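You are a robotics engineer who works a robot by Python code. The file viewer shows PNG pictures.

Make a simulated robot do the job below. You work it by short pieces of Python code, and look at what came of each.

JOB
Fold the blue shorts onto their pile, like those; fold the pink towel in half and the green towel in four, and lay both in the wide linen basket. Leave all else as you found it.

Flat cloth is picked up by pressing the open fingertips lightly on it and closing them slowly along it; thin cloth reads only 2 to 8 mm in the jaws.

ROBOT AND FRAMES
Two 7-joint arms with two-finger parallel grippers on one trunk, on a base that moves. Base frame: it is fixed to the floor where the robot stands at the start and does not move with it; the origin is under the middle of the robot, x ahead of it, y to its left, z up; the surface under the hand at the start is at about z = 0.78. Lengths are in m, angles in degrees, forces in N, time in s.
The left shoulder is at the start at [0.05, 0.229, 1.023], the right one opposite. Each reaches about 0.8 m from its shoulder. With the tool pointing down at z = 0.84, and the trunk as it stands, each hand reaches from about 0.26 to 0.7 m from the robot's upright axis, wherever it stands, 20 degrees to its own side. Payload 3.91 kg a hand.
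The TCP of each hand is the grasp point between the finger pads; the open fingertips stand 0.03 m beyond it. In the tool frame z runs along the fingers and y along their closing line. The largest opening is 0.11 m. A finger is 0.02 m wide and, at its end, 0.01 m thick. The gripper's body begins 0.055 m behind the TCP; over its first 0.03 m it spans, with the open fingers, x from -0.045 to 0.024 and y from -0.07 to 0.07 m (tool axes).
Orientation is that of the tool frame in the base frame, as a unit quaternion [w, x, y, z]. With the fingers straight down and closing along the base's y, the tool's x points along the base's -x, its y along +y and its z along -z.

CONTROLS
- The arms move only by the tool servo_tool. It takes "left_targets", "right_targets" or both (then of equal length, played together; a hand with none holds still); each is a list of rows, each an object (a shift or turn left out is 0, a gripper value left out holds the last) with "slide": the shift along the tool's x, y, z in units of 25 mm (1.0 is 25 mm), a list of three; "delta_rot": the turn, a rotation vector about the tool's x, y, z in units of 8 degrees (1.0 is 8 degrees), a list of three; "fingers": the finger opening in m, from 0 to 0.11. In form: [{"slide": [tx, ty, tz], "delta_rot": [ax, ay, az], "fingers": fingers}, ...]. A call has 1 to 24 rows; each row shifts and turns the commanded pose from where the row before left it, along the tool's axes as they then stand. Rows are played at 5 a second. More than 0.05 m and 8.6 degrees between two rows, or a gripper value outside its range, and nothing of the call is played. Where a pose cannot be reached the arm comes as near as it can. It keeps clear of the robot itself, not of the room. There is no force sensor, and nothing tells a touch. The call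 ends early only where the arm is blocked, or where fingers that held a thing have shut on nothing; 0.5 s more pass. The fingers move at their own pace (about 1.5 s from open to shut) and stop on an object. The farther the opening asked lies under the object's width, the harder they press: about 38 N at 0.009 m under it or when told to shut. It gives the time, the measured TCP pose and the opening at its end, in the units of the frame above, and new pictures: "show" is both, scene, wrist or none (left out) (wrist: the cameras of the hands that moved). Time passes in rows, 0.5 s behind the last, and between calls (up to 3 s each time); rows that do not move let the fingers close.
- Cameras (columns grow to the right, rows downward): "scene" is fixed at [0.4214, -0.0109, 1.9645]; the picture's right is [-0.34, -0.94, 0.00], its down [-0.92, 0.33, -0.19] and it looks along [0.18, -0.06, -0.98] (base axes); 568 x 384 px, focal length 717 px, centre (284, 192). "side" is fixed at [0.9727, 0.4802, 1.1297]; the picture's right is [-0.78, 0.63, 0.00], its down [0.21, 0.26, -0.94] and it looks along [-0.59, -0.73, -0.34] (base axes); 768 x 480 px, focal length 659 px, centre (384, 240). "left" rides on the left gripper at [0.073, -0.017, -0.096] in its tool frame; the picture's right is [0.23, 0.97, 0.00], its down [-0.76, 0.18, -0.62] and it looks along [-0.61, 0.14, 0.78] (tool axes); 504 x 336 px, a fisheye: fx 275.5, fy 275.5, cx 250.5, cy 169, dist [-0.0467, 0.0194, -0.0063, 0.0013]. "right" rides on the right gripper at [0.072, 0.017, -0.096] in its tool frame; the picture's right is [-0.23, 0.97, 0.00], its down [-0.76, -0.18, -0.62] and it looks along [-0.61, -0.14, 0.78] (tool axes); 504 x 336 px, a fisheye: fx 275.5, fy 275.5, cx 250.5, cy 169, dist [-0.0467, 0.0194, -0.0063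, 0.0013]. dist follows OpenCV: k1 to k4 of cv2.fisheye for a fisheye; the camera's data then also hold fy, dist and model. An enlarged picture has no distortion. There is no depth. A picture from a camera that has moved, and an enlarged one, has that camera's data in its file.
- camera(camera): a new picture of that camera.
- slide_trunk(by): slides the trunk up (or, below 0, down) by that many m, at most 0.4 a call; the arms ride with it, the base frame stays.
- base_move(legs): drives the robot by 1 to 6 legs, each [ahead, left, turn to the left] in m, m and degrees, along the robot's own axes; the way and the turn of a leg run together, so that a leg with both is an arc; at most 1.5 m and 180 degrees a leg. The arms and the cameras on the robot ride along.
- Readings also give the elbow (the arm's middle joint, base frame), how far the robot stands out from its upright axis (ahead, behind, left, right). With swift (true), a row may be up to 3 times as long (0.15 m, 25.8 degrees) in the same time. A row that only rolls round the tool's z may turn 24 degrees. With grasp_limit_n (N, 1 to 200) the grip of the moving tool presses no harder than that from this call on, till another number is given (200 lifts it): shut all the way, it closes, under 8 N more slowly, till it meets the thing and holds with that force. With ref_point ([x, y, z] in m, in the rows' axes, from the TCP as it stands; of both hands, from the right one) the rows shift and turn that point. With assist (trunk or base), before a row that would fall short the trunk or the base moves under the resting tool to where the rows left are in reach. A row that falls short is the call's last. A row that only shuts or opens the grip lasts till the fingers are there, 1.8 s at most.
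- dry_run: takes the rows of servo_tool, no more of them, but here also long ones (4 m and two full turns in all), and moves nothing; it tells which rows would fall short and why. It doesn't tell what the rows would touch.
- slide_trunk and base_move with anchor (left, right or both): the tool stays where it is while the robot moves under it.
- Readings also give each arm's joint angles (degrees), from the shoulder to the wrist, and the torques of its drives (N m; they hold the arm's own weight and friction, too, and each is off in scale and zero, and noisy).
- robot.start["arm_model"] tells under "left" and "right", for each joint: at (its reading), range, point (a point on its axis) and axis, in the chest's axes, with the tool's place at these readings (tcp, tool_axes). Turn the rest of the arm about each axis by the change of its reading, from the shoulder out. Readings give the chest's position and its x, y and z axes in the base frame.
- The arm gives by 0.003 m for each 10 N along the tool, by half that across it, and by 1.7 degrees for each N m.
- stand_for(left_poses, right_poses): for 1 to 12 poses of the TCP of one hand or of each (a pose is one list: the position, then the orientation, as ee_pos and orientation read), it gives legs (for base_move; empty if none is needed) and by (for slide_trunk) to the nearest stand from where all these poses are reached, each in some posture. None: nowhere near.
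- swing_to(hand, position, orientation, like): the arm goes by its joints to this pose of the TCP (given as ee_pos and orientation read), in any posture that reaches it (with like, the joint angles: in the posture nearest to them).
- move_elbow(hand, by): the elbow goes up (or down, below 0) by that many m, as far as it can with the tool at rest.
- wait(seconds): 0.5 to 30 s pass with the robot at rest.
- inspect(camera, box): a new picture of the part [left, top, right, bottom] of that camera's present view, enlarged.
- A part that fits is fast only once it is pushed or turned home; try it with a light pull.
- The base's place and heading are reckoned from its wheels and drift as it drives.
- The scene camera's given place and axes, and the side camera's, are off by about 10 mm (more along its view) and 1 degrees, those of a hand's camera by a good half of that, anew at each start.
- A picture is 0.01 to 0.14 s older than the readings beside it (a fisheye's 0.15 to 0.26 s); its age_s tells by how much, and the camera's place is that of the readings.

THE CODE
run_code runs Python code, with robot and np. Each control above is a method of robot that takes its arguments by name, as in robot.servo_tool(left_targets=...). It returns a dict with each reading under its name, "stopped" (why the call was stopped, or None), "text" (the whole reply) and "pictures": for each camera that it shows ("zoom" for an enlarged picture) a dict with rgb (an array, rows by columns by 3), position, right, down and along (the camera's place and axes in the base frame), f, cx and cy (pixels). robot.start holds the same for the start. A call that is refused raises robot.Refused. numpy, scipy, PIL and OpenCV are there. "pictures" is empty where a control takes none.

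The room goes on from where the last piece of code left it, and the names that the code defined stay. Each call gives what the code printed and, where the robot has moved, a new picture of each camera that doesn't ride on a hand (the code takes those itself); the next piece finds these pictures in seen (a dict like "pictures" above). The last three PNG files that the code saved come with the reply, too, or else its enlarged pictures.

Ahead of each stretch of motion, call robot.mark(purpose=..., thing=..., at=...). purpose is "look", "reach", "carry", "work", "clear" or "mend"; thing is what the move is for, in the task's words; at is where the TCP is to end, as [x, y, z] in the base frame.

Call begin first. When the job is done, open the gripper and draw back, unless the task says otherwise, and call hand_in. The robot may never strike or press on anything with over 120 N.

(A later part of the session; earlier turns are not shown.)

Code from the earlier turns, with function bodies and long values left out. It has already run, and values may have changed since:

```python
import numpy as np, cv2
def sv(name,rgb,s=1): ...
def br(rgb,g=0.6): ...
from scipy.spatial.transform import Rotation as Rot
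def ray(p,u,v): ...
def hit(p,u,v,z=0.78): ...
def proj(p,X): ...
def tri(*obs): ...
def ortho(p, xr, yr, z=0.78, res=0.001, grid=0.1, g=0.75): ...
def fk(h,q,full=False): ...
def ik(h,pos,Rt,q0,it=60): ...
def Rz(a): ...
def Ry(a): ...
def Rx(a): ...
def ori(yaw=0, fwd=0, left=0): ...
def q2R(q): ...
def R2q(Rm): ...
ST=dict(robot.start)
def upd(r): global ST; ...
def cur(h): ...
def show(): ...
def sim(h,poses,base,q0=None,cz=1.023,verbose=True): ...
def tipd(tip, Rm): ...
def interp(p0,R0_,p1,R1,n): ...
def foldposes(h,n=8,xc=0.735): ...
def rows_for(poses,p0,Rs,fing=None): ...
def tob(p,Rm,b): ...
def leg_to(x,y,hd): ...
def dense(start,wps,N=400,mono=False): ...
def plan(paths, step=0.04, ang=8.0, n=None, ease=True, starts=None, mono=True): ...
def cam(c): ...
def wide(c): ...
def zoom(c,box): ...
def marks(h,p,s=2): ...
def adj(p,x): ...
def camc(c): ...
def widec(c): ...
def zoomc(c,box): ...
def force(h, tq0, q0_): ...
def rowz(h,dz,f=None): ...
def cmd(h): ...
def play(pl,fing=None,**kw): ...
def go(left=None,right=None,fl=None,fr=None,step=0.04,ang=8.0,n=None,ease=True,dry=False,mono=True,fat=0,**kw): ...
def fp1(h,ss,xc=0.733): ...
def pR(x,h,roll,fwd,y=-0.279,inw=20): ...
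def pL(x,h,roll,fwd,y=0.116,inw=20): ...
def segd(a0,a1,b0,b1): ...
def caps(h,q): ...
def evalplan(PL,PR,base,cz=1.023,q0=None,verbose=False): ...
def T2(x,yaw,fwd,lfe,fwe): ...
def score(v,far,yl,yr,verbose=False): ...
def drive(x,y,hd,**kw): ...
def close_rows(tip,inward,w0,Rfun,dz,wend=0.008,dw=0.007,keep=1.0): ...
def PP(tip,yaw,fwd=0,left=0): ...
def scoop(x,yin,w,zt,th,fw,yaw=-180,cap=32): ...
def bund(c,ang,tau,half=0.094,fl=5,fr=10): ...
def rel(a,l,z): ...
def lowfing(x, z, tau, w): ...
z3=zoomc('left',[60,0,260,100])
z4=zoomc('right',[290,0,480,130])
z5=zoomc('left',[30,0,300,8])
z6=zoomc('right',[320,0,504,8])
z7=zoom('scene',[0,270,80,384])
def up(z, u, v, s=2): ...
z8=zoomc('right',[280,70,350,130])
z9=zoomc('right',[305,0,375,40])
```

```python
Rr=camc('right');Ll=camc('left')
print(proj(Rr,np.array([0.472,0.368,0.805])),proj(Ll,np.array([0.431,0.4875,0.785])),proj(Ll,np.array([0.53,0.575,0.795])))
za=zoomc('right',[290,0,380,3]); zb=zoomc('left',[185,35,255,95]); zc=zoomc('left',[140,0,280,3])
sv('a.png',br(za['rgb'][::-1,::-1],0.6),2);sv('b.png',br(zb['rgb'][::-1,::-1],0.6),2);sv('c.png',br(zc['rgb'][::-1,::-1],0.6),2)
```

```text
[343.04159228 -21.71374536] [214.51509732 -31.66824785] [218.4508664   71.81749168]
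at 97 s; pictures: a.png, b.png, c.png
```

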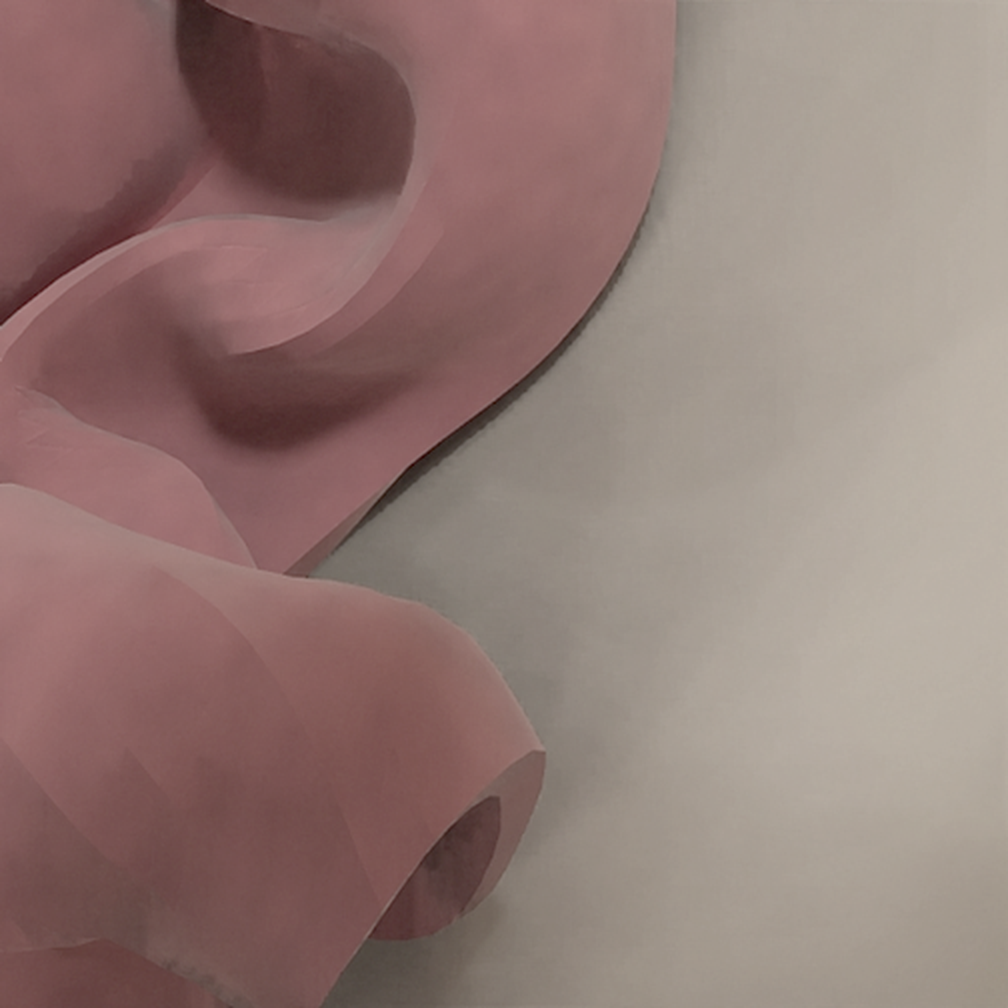

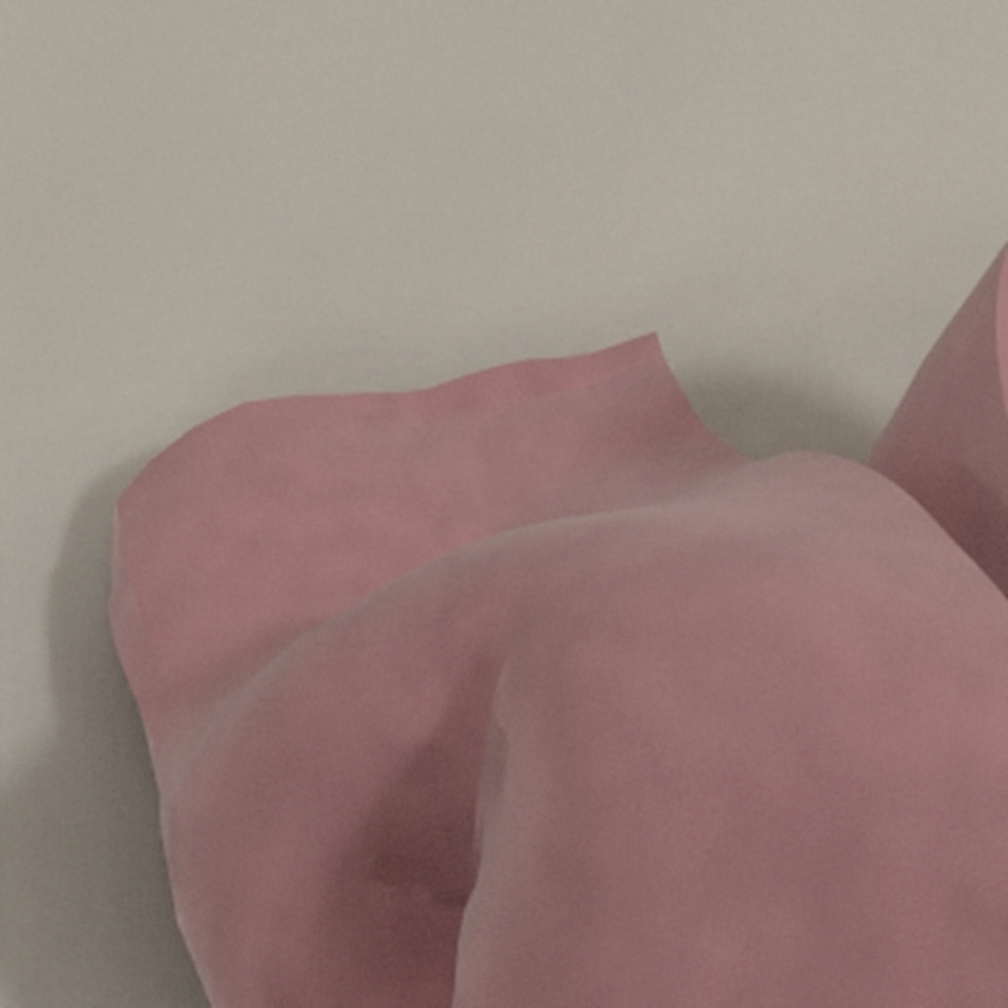

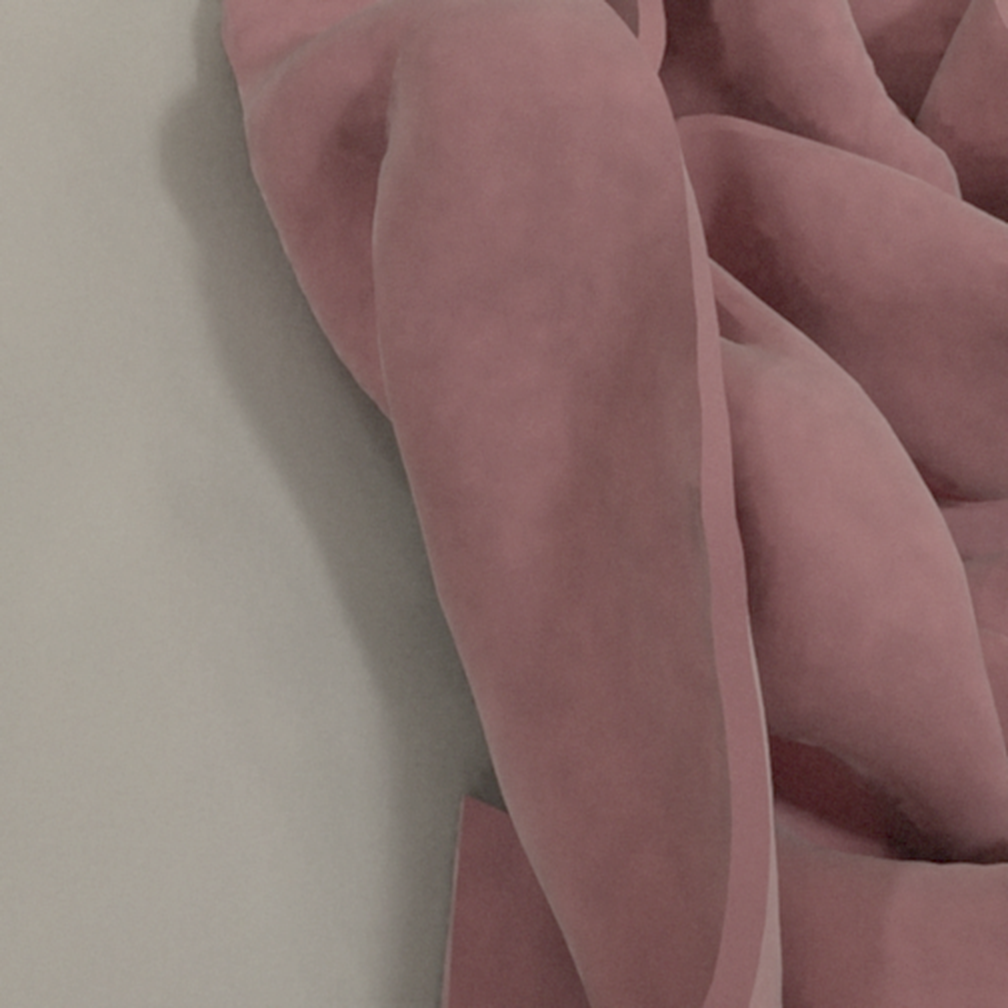

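```python
a=PP((0.535,0.575,0.875),-35,8,0)
if go([a],dry=True):
    robot.mark(purpose='reach',thing='pink towel',at=[float(v) for v in a[0]])
    go([a],fl=0.05); show()
    La=camc('left'); u,v=proj(La,np.array([0.525,0.56,0.80])); print(u,v)
    zd=zoomc('left',[u-70,max(0,v-70),u+70,v+70])
    sv('a.png',br(La['rgb'][::-1,::-1],0.6),2);sv('b.png',br(zd['rgb'][::-1,::-1],0.6),2)
```

```text
10 rows: every row is in reach
left 10 rows; off [-0.3  0.2 -0.3] mm 0.3 deg; w 0.0505
left [0.5305 0.5752 0.9055] z [ 0.14 -0.   -0.99] x [-0.81  0.58 -0.11] w 0.0505 q [98.8, 23.3, -92.2, 66.8, 93.6, -87.1, -9.3] tq [14.38, 0.1, 4.95, -0.51, -0.1, 0.16, 0.09]
right [0.5238 0.2661 0.9818] z [ 0.21  0.14 -0.97] x [-0.94 -0.24 -0.24] w 0.0602 q [110.9, 41.0, -91.9, 99.3, -82.3, 88.5, -118.3] tq [13.73, -1.86, 7.7, -2.36, -0.17, -0.18, 0.04]
base [0.0025, 0.268, 18.0] chest [0.005, 0.2678, 1.0248] out [0.64, 0.3, 0.4, 0.48] t 99.8 stopped None
227.65757323428494 73.17962788273277
at 100 s; pictures: scene, side, a.png, b.png
```

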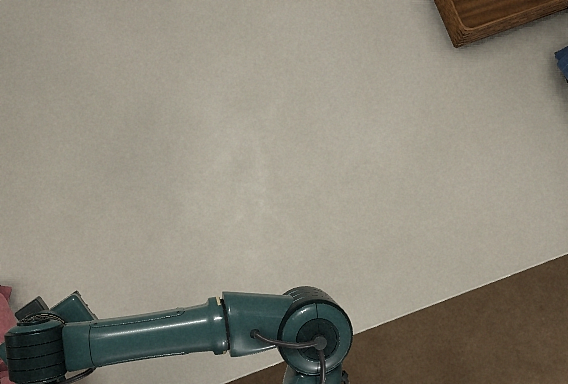

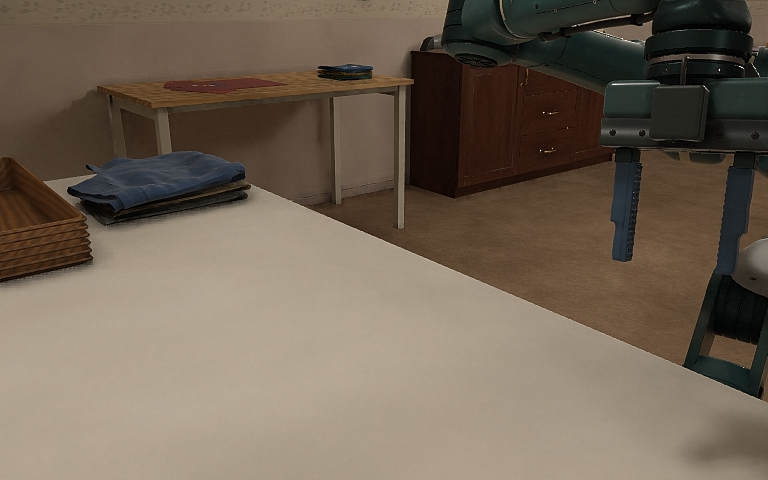

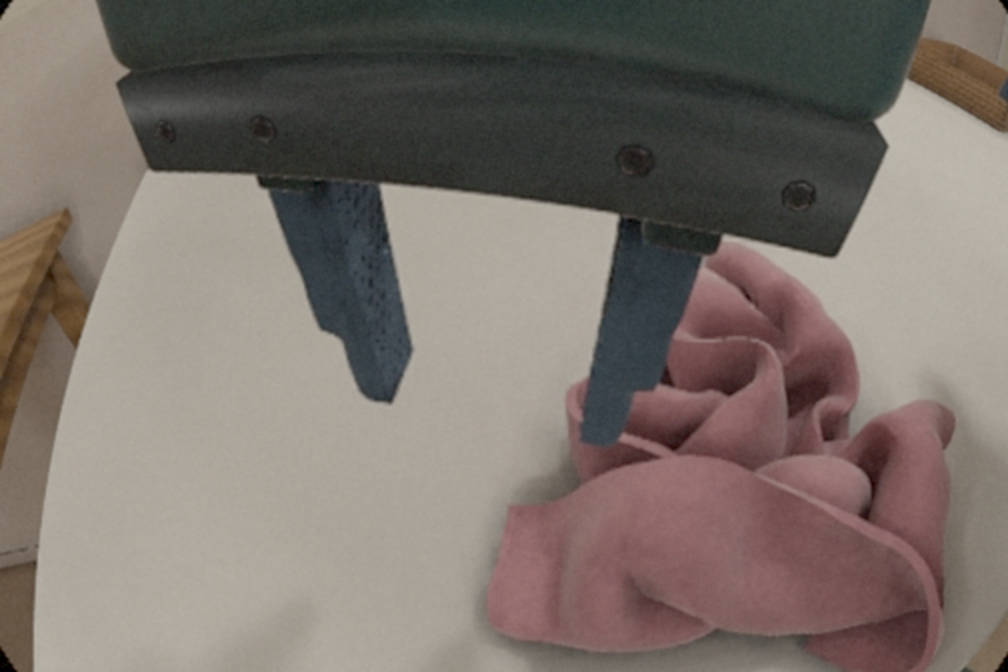

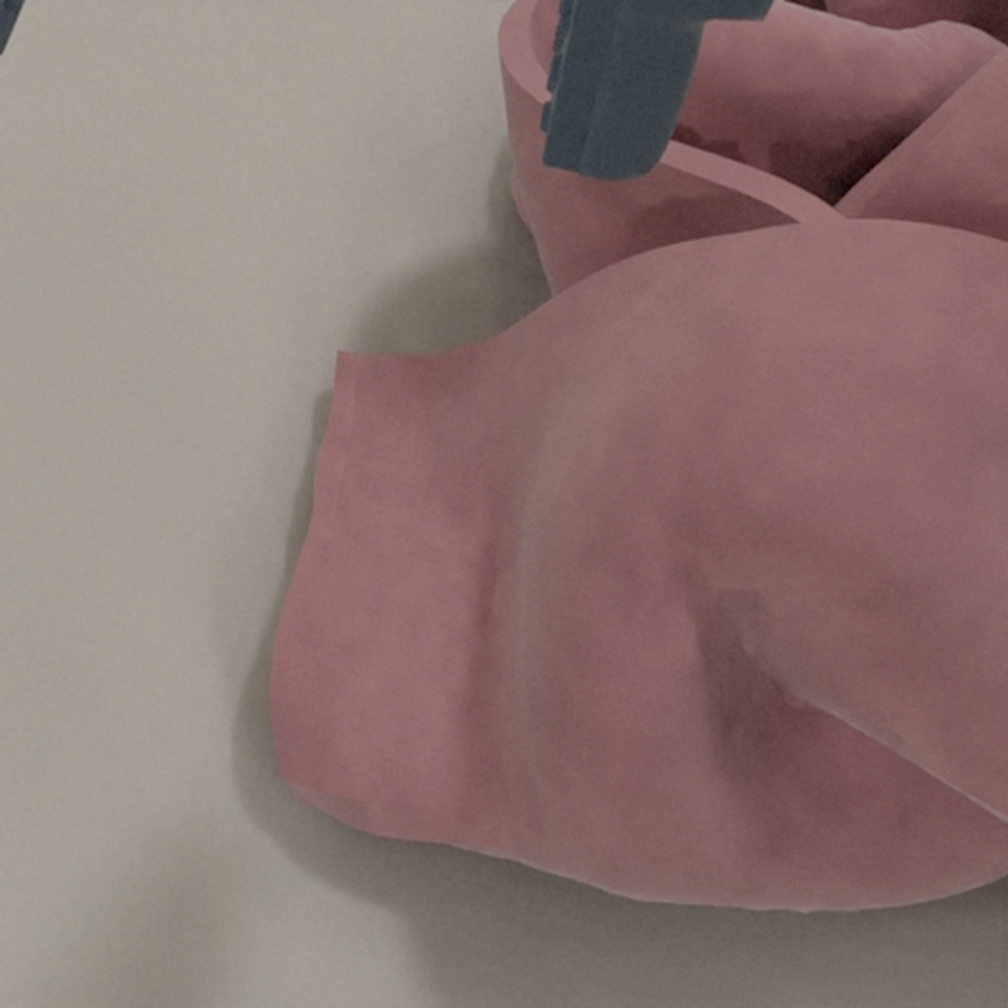

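```python
print('C4',tri(up(zd,338,351),up(zb,656,332)))
print('flap end',tri(up(zd,282,778),up(zb,120,500)))
print('C3',tri(up(La,808,643),up(zc,464,796)))
print('near tip',tri(up(z5,243,755),up(z6,493,737)))
sv('a.png',ortho(La,(0.37,0.62),(0.42,0.67),z=0.792,res=0.0003,grid=0.025,g=0.6))
```

```text
C4 (array([0.5489, 0.5689, 0.7846]), array([0.0003, 0.0003]))
flap end (array([0.5019, 0.5957, 0.7822]), array([0.0002, 0.0002]))
C3 (array([0.4322, 0.4879, 0.7807]), array([0.0001, 0.0001]))
near tip (array([0.3892, 0.4617, 0.8015]), array([0.002, 0.002]))
at 100 s; pictures: a.png
```

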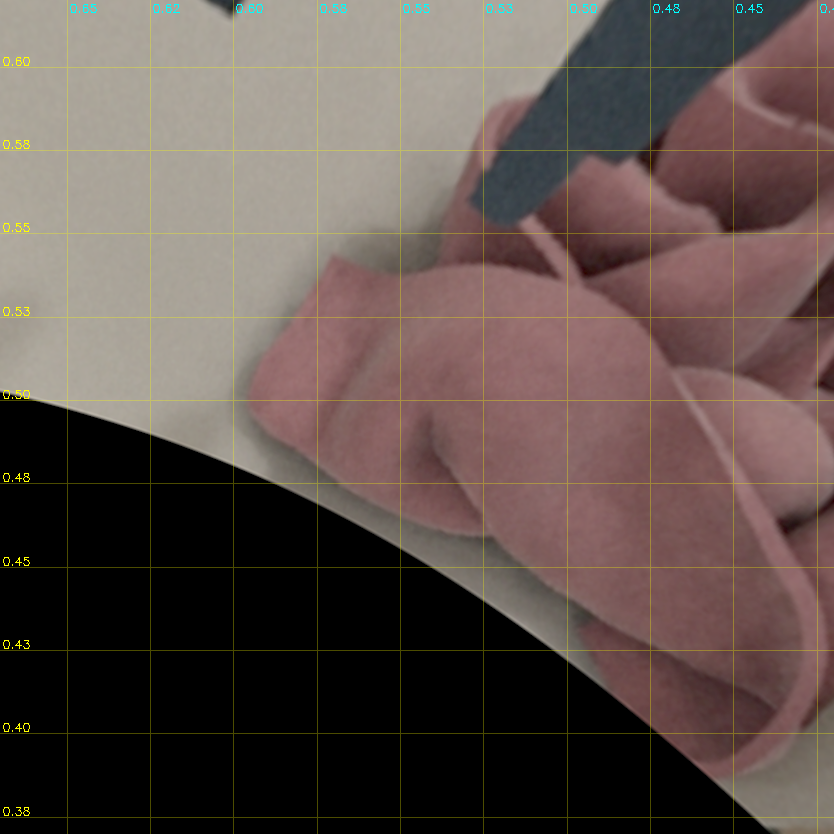

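```python
def uvec(a): return np.array([np.cos(np.radians(a)),np.sin(np.radians(a)),0])
def gp(inner,naz,w,zt,th,yaw,side=0,cap=25):
    # inner: place of the inner pad's tip; naz: azimuth outward from the cloth; side>0 points the tool to azimuth naz-90
    n=uvec(naz); ph=min(cap,np.degrees(np.arcsin(min(1,th/(w+0.007))))); e=np.cross([0,0,1],n)
    Rm=Rot.from_rotvec(e*np.radians(ph)).as_matrix()@Rot.from_rotvec(-n*np.radians(side)).as_matrix()@ori(yaw)
    tip=np.array([inner[0],inner[1],zt])+n*w/2*np.cos(np.radians(ph))+[0,0,(w/2+0.007)*np.sin(np.radians(ph))]
    return (tipd(tip,Rm),Rm)
def closing(spec,w0,wend=0.004,dw=0.006):
    ws=list(np.arange(w0-dw/2,0.009,-dw))+[0.0,0.0,0.0]
    pl={h:[gp(s['inner'],s['naz'],max(w,wend),s['zt'],s['th'],s['yaw'],s.get('side',0),s.get('cap',15)) for w in ws] for h,s in spec.items()}
    return play(pl,{h:ws for h in spec})
def gps(s,w,dz=0):
    p,Rm=gp(s['inner'],s['naz'],w,s['zt'],s['th'],s['yaw'],s.get('side',0),s.get('cap',15)); return (p+[0,0,dz],Rm)
sL=dict(inner=(0.5235,0.5535),naz=60,zt=0.7755,th=0.003,yaw=-30,side=8)
a=gps(sL,0.036); print(a[0],a[1][:,2],a[1][:,1])
robot.mark(purpose='reach',thing='pink towel',at=[float(v) for v in a[0]])
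go([gps(sL,0.036,0.035),a],fl=0.036,step=0.016); show()
La=camc('left'); sv('a.png',br(zoomc('left',[150,50,350,220])['rgb'][::-1,::-1],0.6),2)
```

```text
[0.52989857 0.57293304 0.80826818] [ 0.08598321 -0.12941892 -0.98785507] [ 0.49878164  0.86391515 -0.06976744]
left 8 rows; off [-0.3 -0.8  3.8] mm 0.5 deg; w 0.0365
left [0.5296 0.5721 0.8121] z [ 0.09 -0.14 -0.99] x [-0.86  0.49 -0.14] w 0.0365 q [88.6, 23.7, -92.6, 63.3, 95.9, -79.2, -8.8] tq [10.96, -0.11, 3.49, 0.07, -0.25, 0.16, 0.09]
right [0.5232 0.2657 0.982 ] z [ 0.21  0.14 -0.97] x [-0.94 -0.24 -0.24] w 0.0602 q [111.0, 41.0, -91.9, 99.3, -82.3, 88.5, -118.3] tq [13.59, -1.4, 7.4, -2.09, -0.15, -0.17, 0.05]
base [0.0025, 0.268, 18.0] chest [0.0045, 0.2674, 1.0243] out [0.65, 0.3, 0.4, 0.48] t 101.8 stopped None
at 102 s; pictures: scene, side, a.png
```

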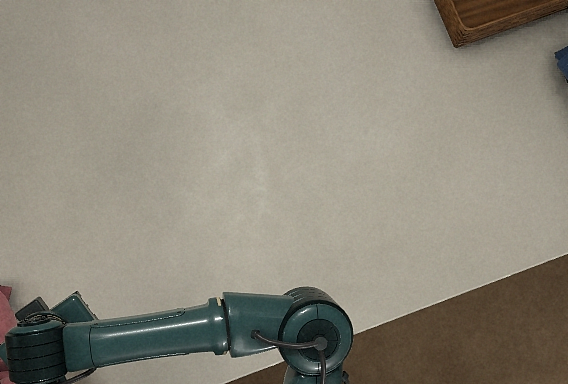

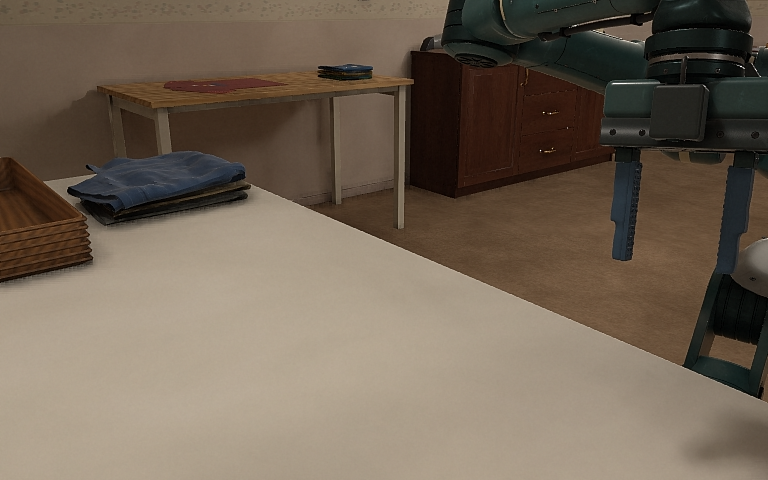

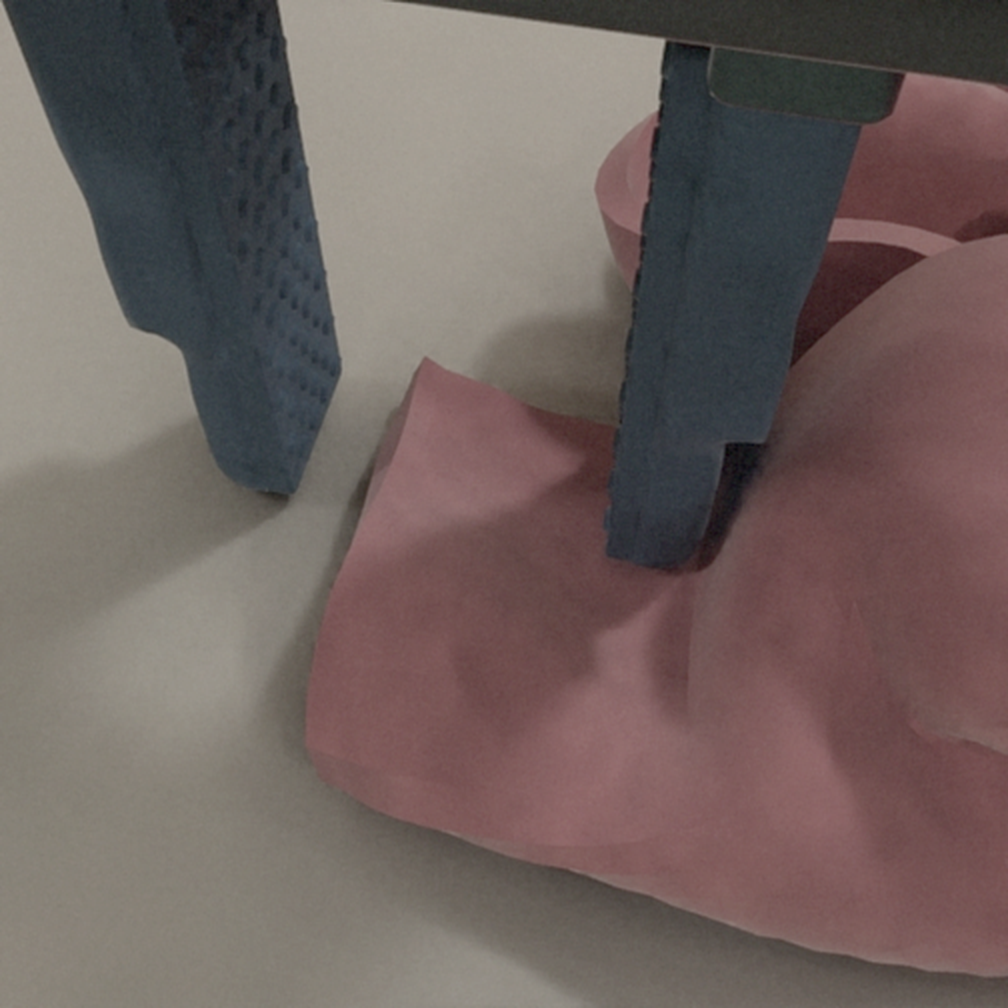

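```python
closing({'left':sL},0.036)
sv('a.png',br(zoomc('left',[150,50,350,220])['rgb'][::-1,::-1],0.6),1.5)
def B_(a,l,z,yaw,fwd=0,left=0):
    # pose given in the robot's own axes (fingertip place)
    bx,by,bh=ST['robot x, y, heading']; v=Rz(bh)@np.array([a,l,0]); Rm=Rz(bh)@ori(yaw,fwd,left)
    return (np.array([bx+v[0],by+v[1],z])-0.03*Rm[:,2],Rm)
lw=[B_(0.575,0.115,0.90,-55,15,-5),B_(0.56,0.125,1.10,-72,35,-12),B_(0.55,0.13,1.31,-90,55,-20)]
if 0.001<ST['left_width']<0.012 and go(lw,dry=True):
    robot.mark(purpose='work',thing='pink towel',at=[float(v) for v in lw[-1][0]])
    go(lw,step=0.035); show()
    sv('b.png',br(widec('right')['rgb'][::-1,::-1],0.7),1.6)
```

```text
left 7 rows; off [-0.1 -0.3  3.9] mm 0.4 deg; w 0.0025
15 rows: every row is in reach
left 17 rows; off [-0.  -0.2  0.3] mm 0.1 deg; w 0.0025
left [0.4598 0.5623 1.326 ] z [ 0.85 -0.03 -0.52] x [-0.15  0.95 -0.29] w 0.0025 q [132.5, 31.1, -74.8, 72.9, 89.0, -82.8, -41.5] tq [9.74, -0.87, 4.06, -1.48, -0.5, 1.08, 0.04]
right [0.5237 0.2659 0.9818] z [ 0.21  0.14 -0.97] x [-0.94 -0.24 -0.24] w 0.0602 q [112.0, 41.0, -93.1, 99.2, -81.6, 87.9, -118.4] tq [14.05, -2.17, 7.79, -2.43, -0.16, -0.19, 0.08]
base [0.0025, 0.268, 18.0] chest [0.0051, 0.2677, 1.0238] out [0.55, 0.3, 0.44, 0.48] t 107.4 stopped None
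at 108 s; pictures: scene, side, a.png, b.png
```

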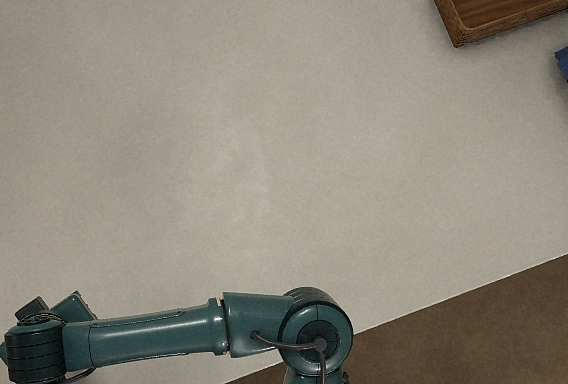

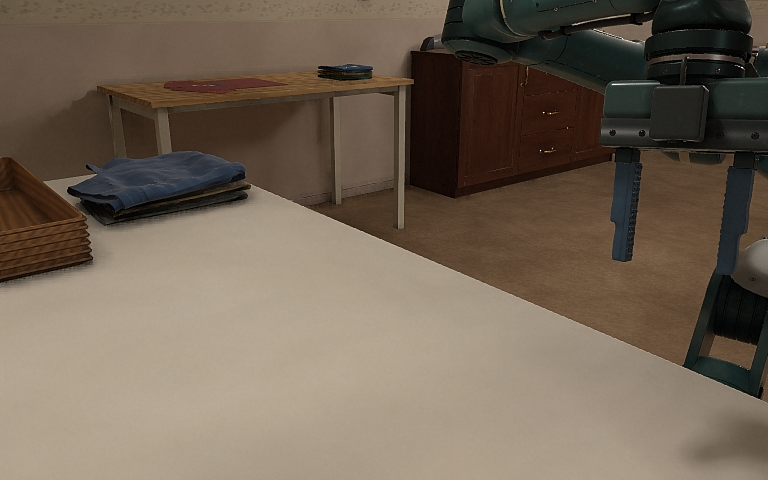

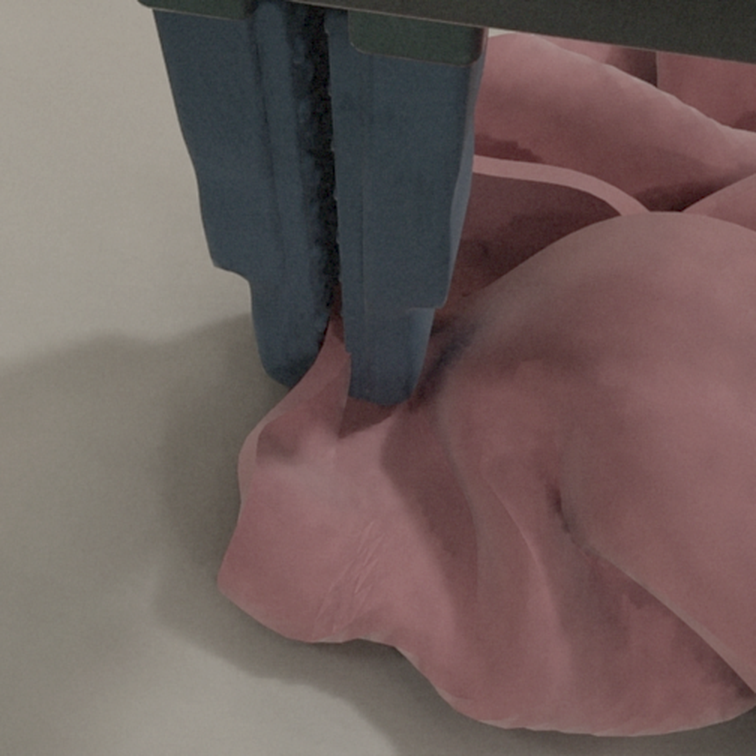

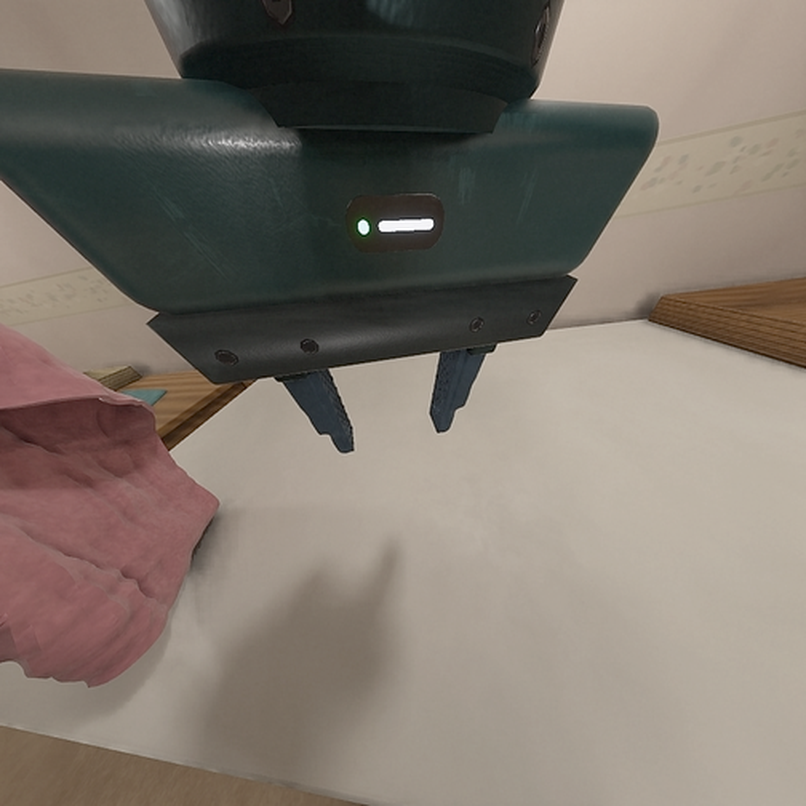

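```python
robot.mark(purpose='carry',thing='pink towel',at=[0.55,0.2,1.326])
drive(0.02,0.06,0); show()
Rw=widec('right');Lw=widec('left')
sv('a.png',br(seen['side']['rgb'],0.6) if False else br(cam('side')['rgb'],0.6),1.5)
sv('b.png',br(Rw['rgb'][::-1,::-1],0.7),1.6); sv('c.png',br(Lw['rgb'][::-1,::-1],0.7),1.6)
```

```text
left [0.5459 0.1922 1.3255] z [ 0.8  -0.3  -0.52] x [ 0.16  0.94 -0.29] w 0.0025 q [132.5, 31.2, -74.8, 73.0, 88.9, -82.7, -41.4] tq [9.72, -1.22, 4.01, -1.66, -0.31, 1.01, -0.09]
right [ 0.5126 -0.1094  0.9816] z [ 0.24  0.07 -0.97] x [-0.97  0.07 -0.24] w 0.0602 q [111.9, 41.0, -93.1, 99.2, -81.6, 87.9, -118.4] tq [14.25, -2.04, 7.38, -2.46, -0.18, -0.09, 0.08]
base [0.0191, 0.0579, -0.3] chest [0.0213, 0.055, 1.0238] out [0.55, 0.3, 0.44, 0.48] t 111.3 stopped None
at 113 s; pictures: scene, side, a.png, b.png, c.png
```

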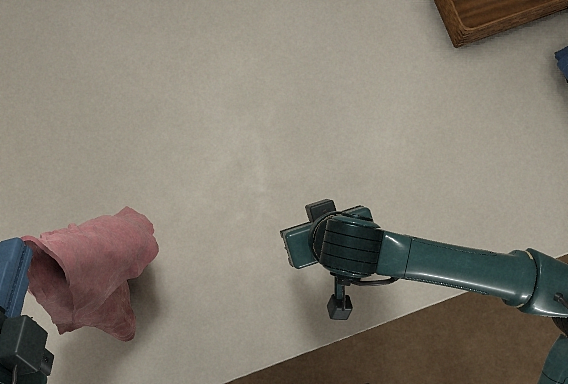

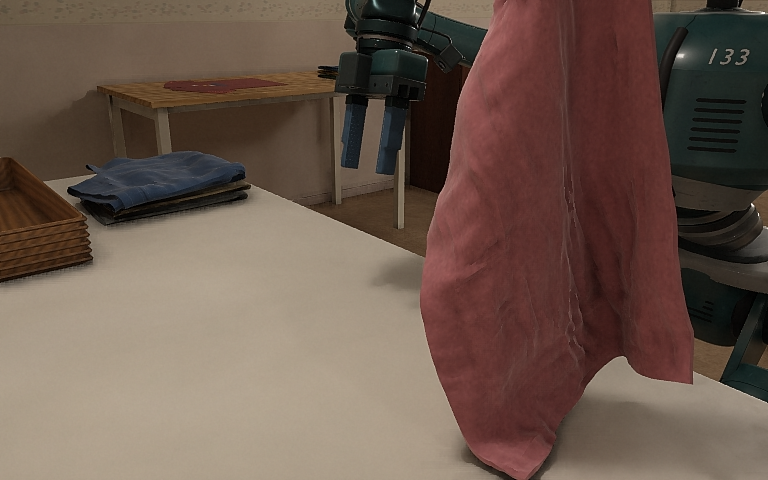

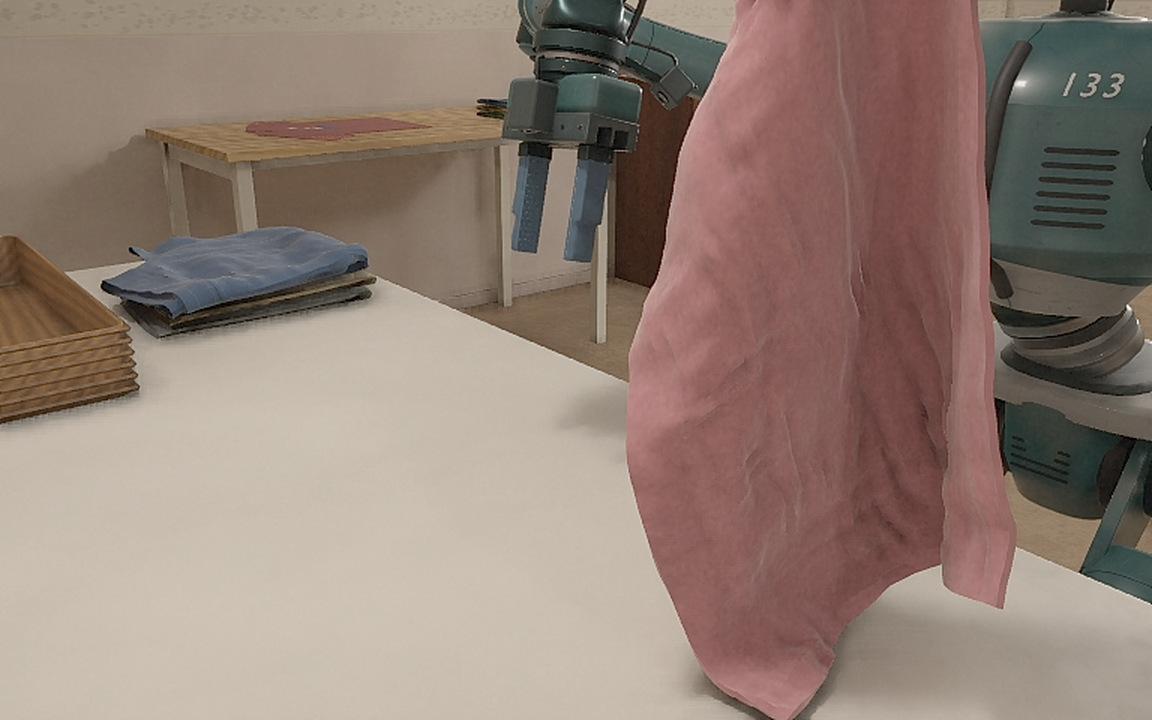

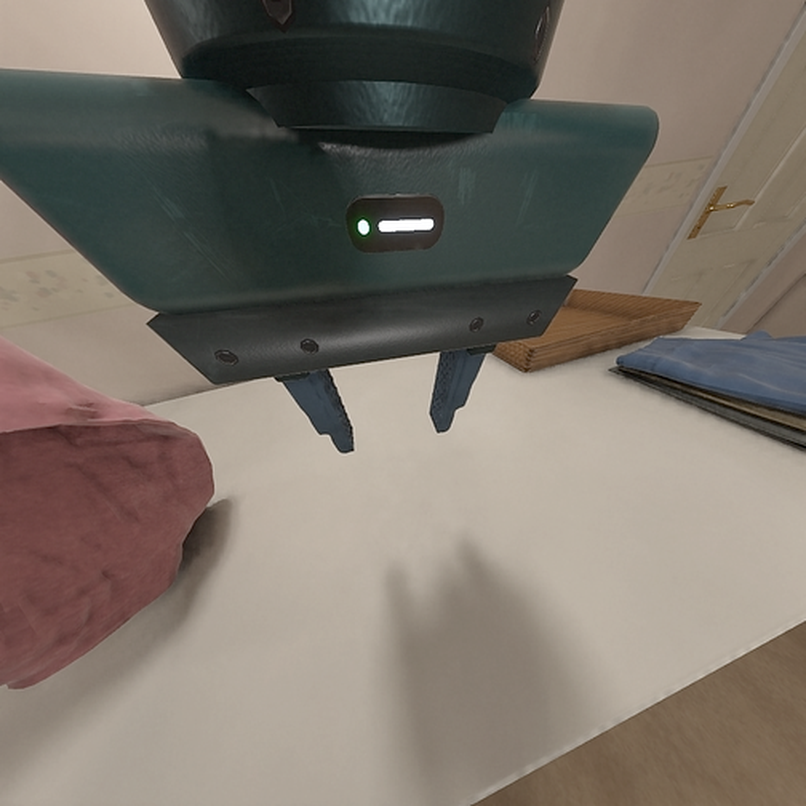

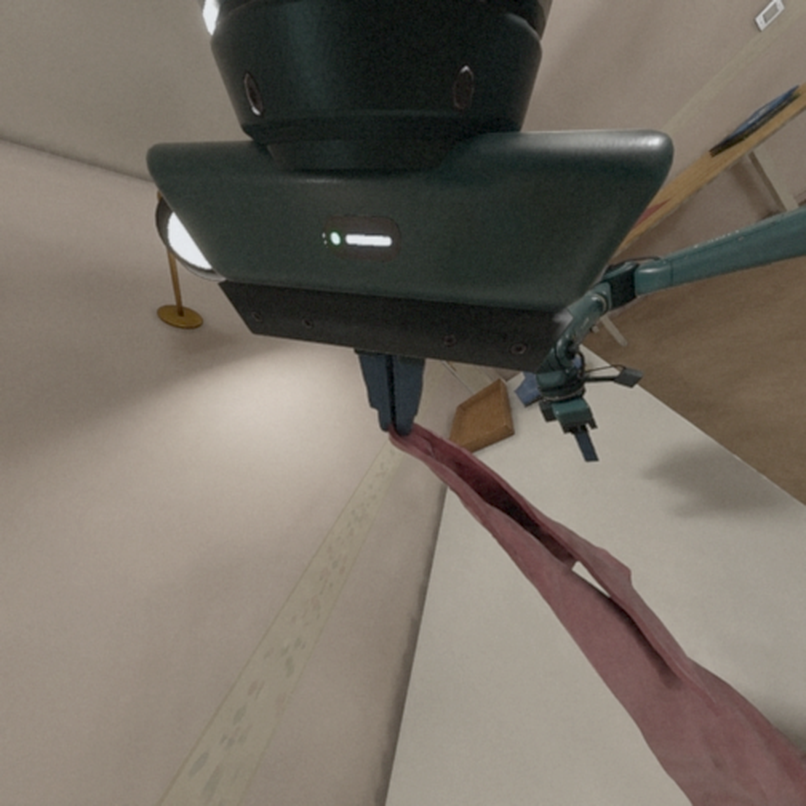

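```python
s1=zoom('scene',[0,190,180,360]); sv('a.png',br(s1['rgb'],0.6),1.7)
r1=zoomc('right',[440,0,504,190]); sv('b.png',br(r1['rgb'][::-1,::-1],0.6),1.8)
l1=zoomc('left',[20,0,240,6]); sv('c.png',br(l1['rgb'][::-1,::-1],0.55),2)
```

```text
at 116 s; pictures: a.png, b.png, c.png
```

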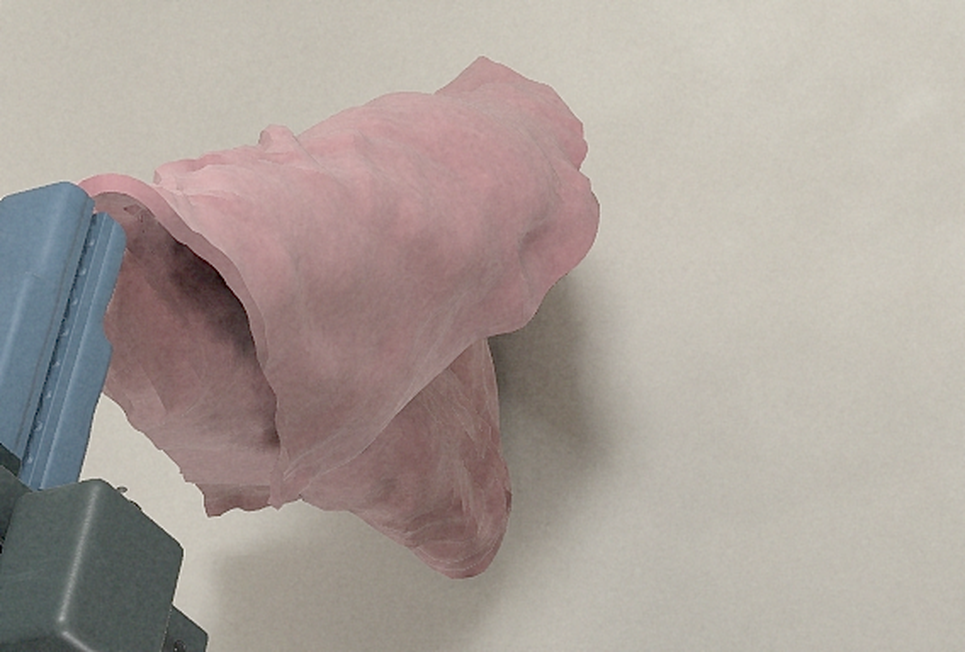

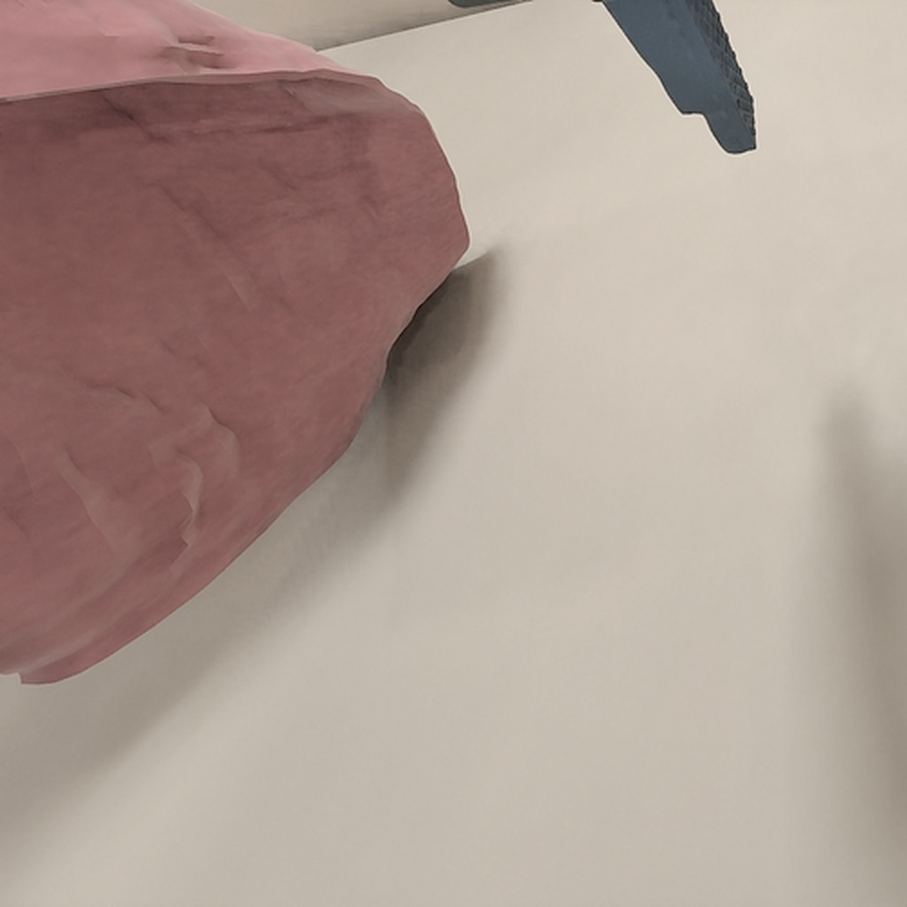

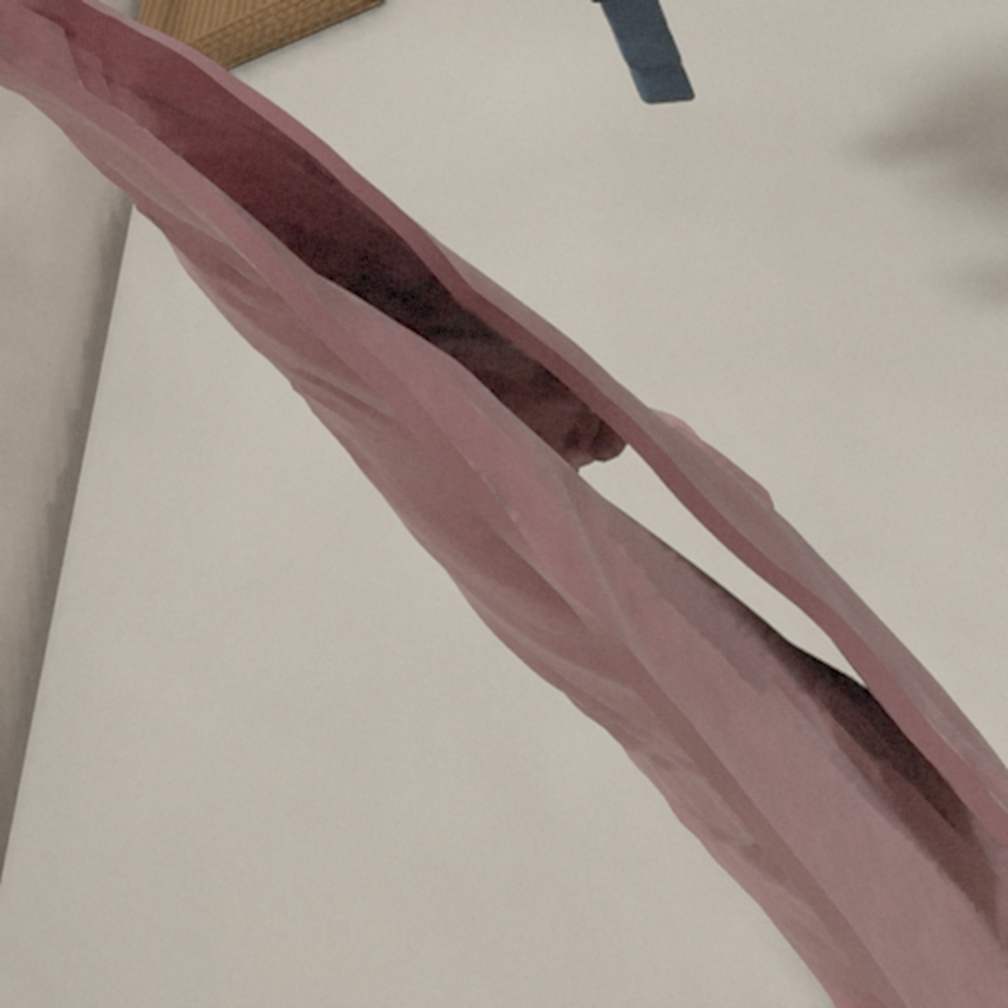

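```python
s1=zoom('scene',[20,270,130,360]); sv('a.png',br(s1['rgb'],0.6),1.7)
l1=zoomc('left',[0,0,330,6]); sv('c.png',br(l1['rgb'][::-1,::-1],0.5),2)
d1=zoom('side',[400,0,768,480]); sv('b.png',br(d1['rgb'],0.55),1.6)
print(l1['f'],l1['cx'],l1['cy'])
```

```text
201.9 432.8 432.8
at 116 s; pictures: a.png, c.png, b.png
```

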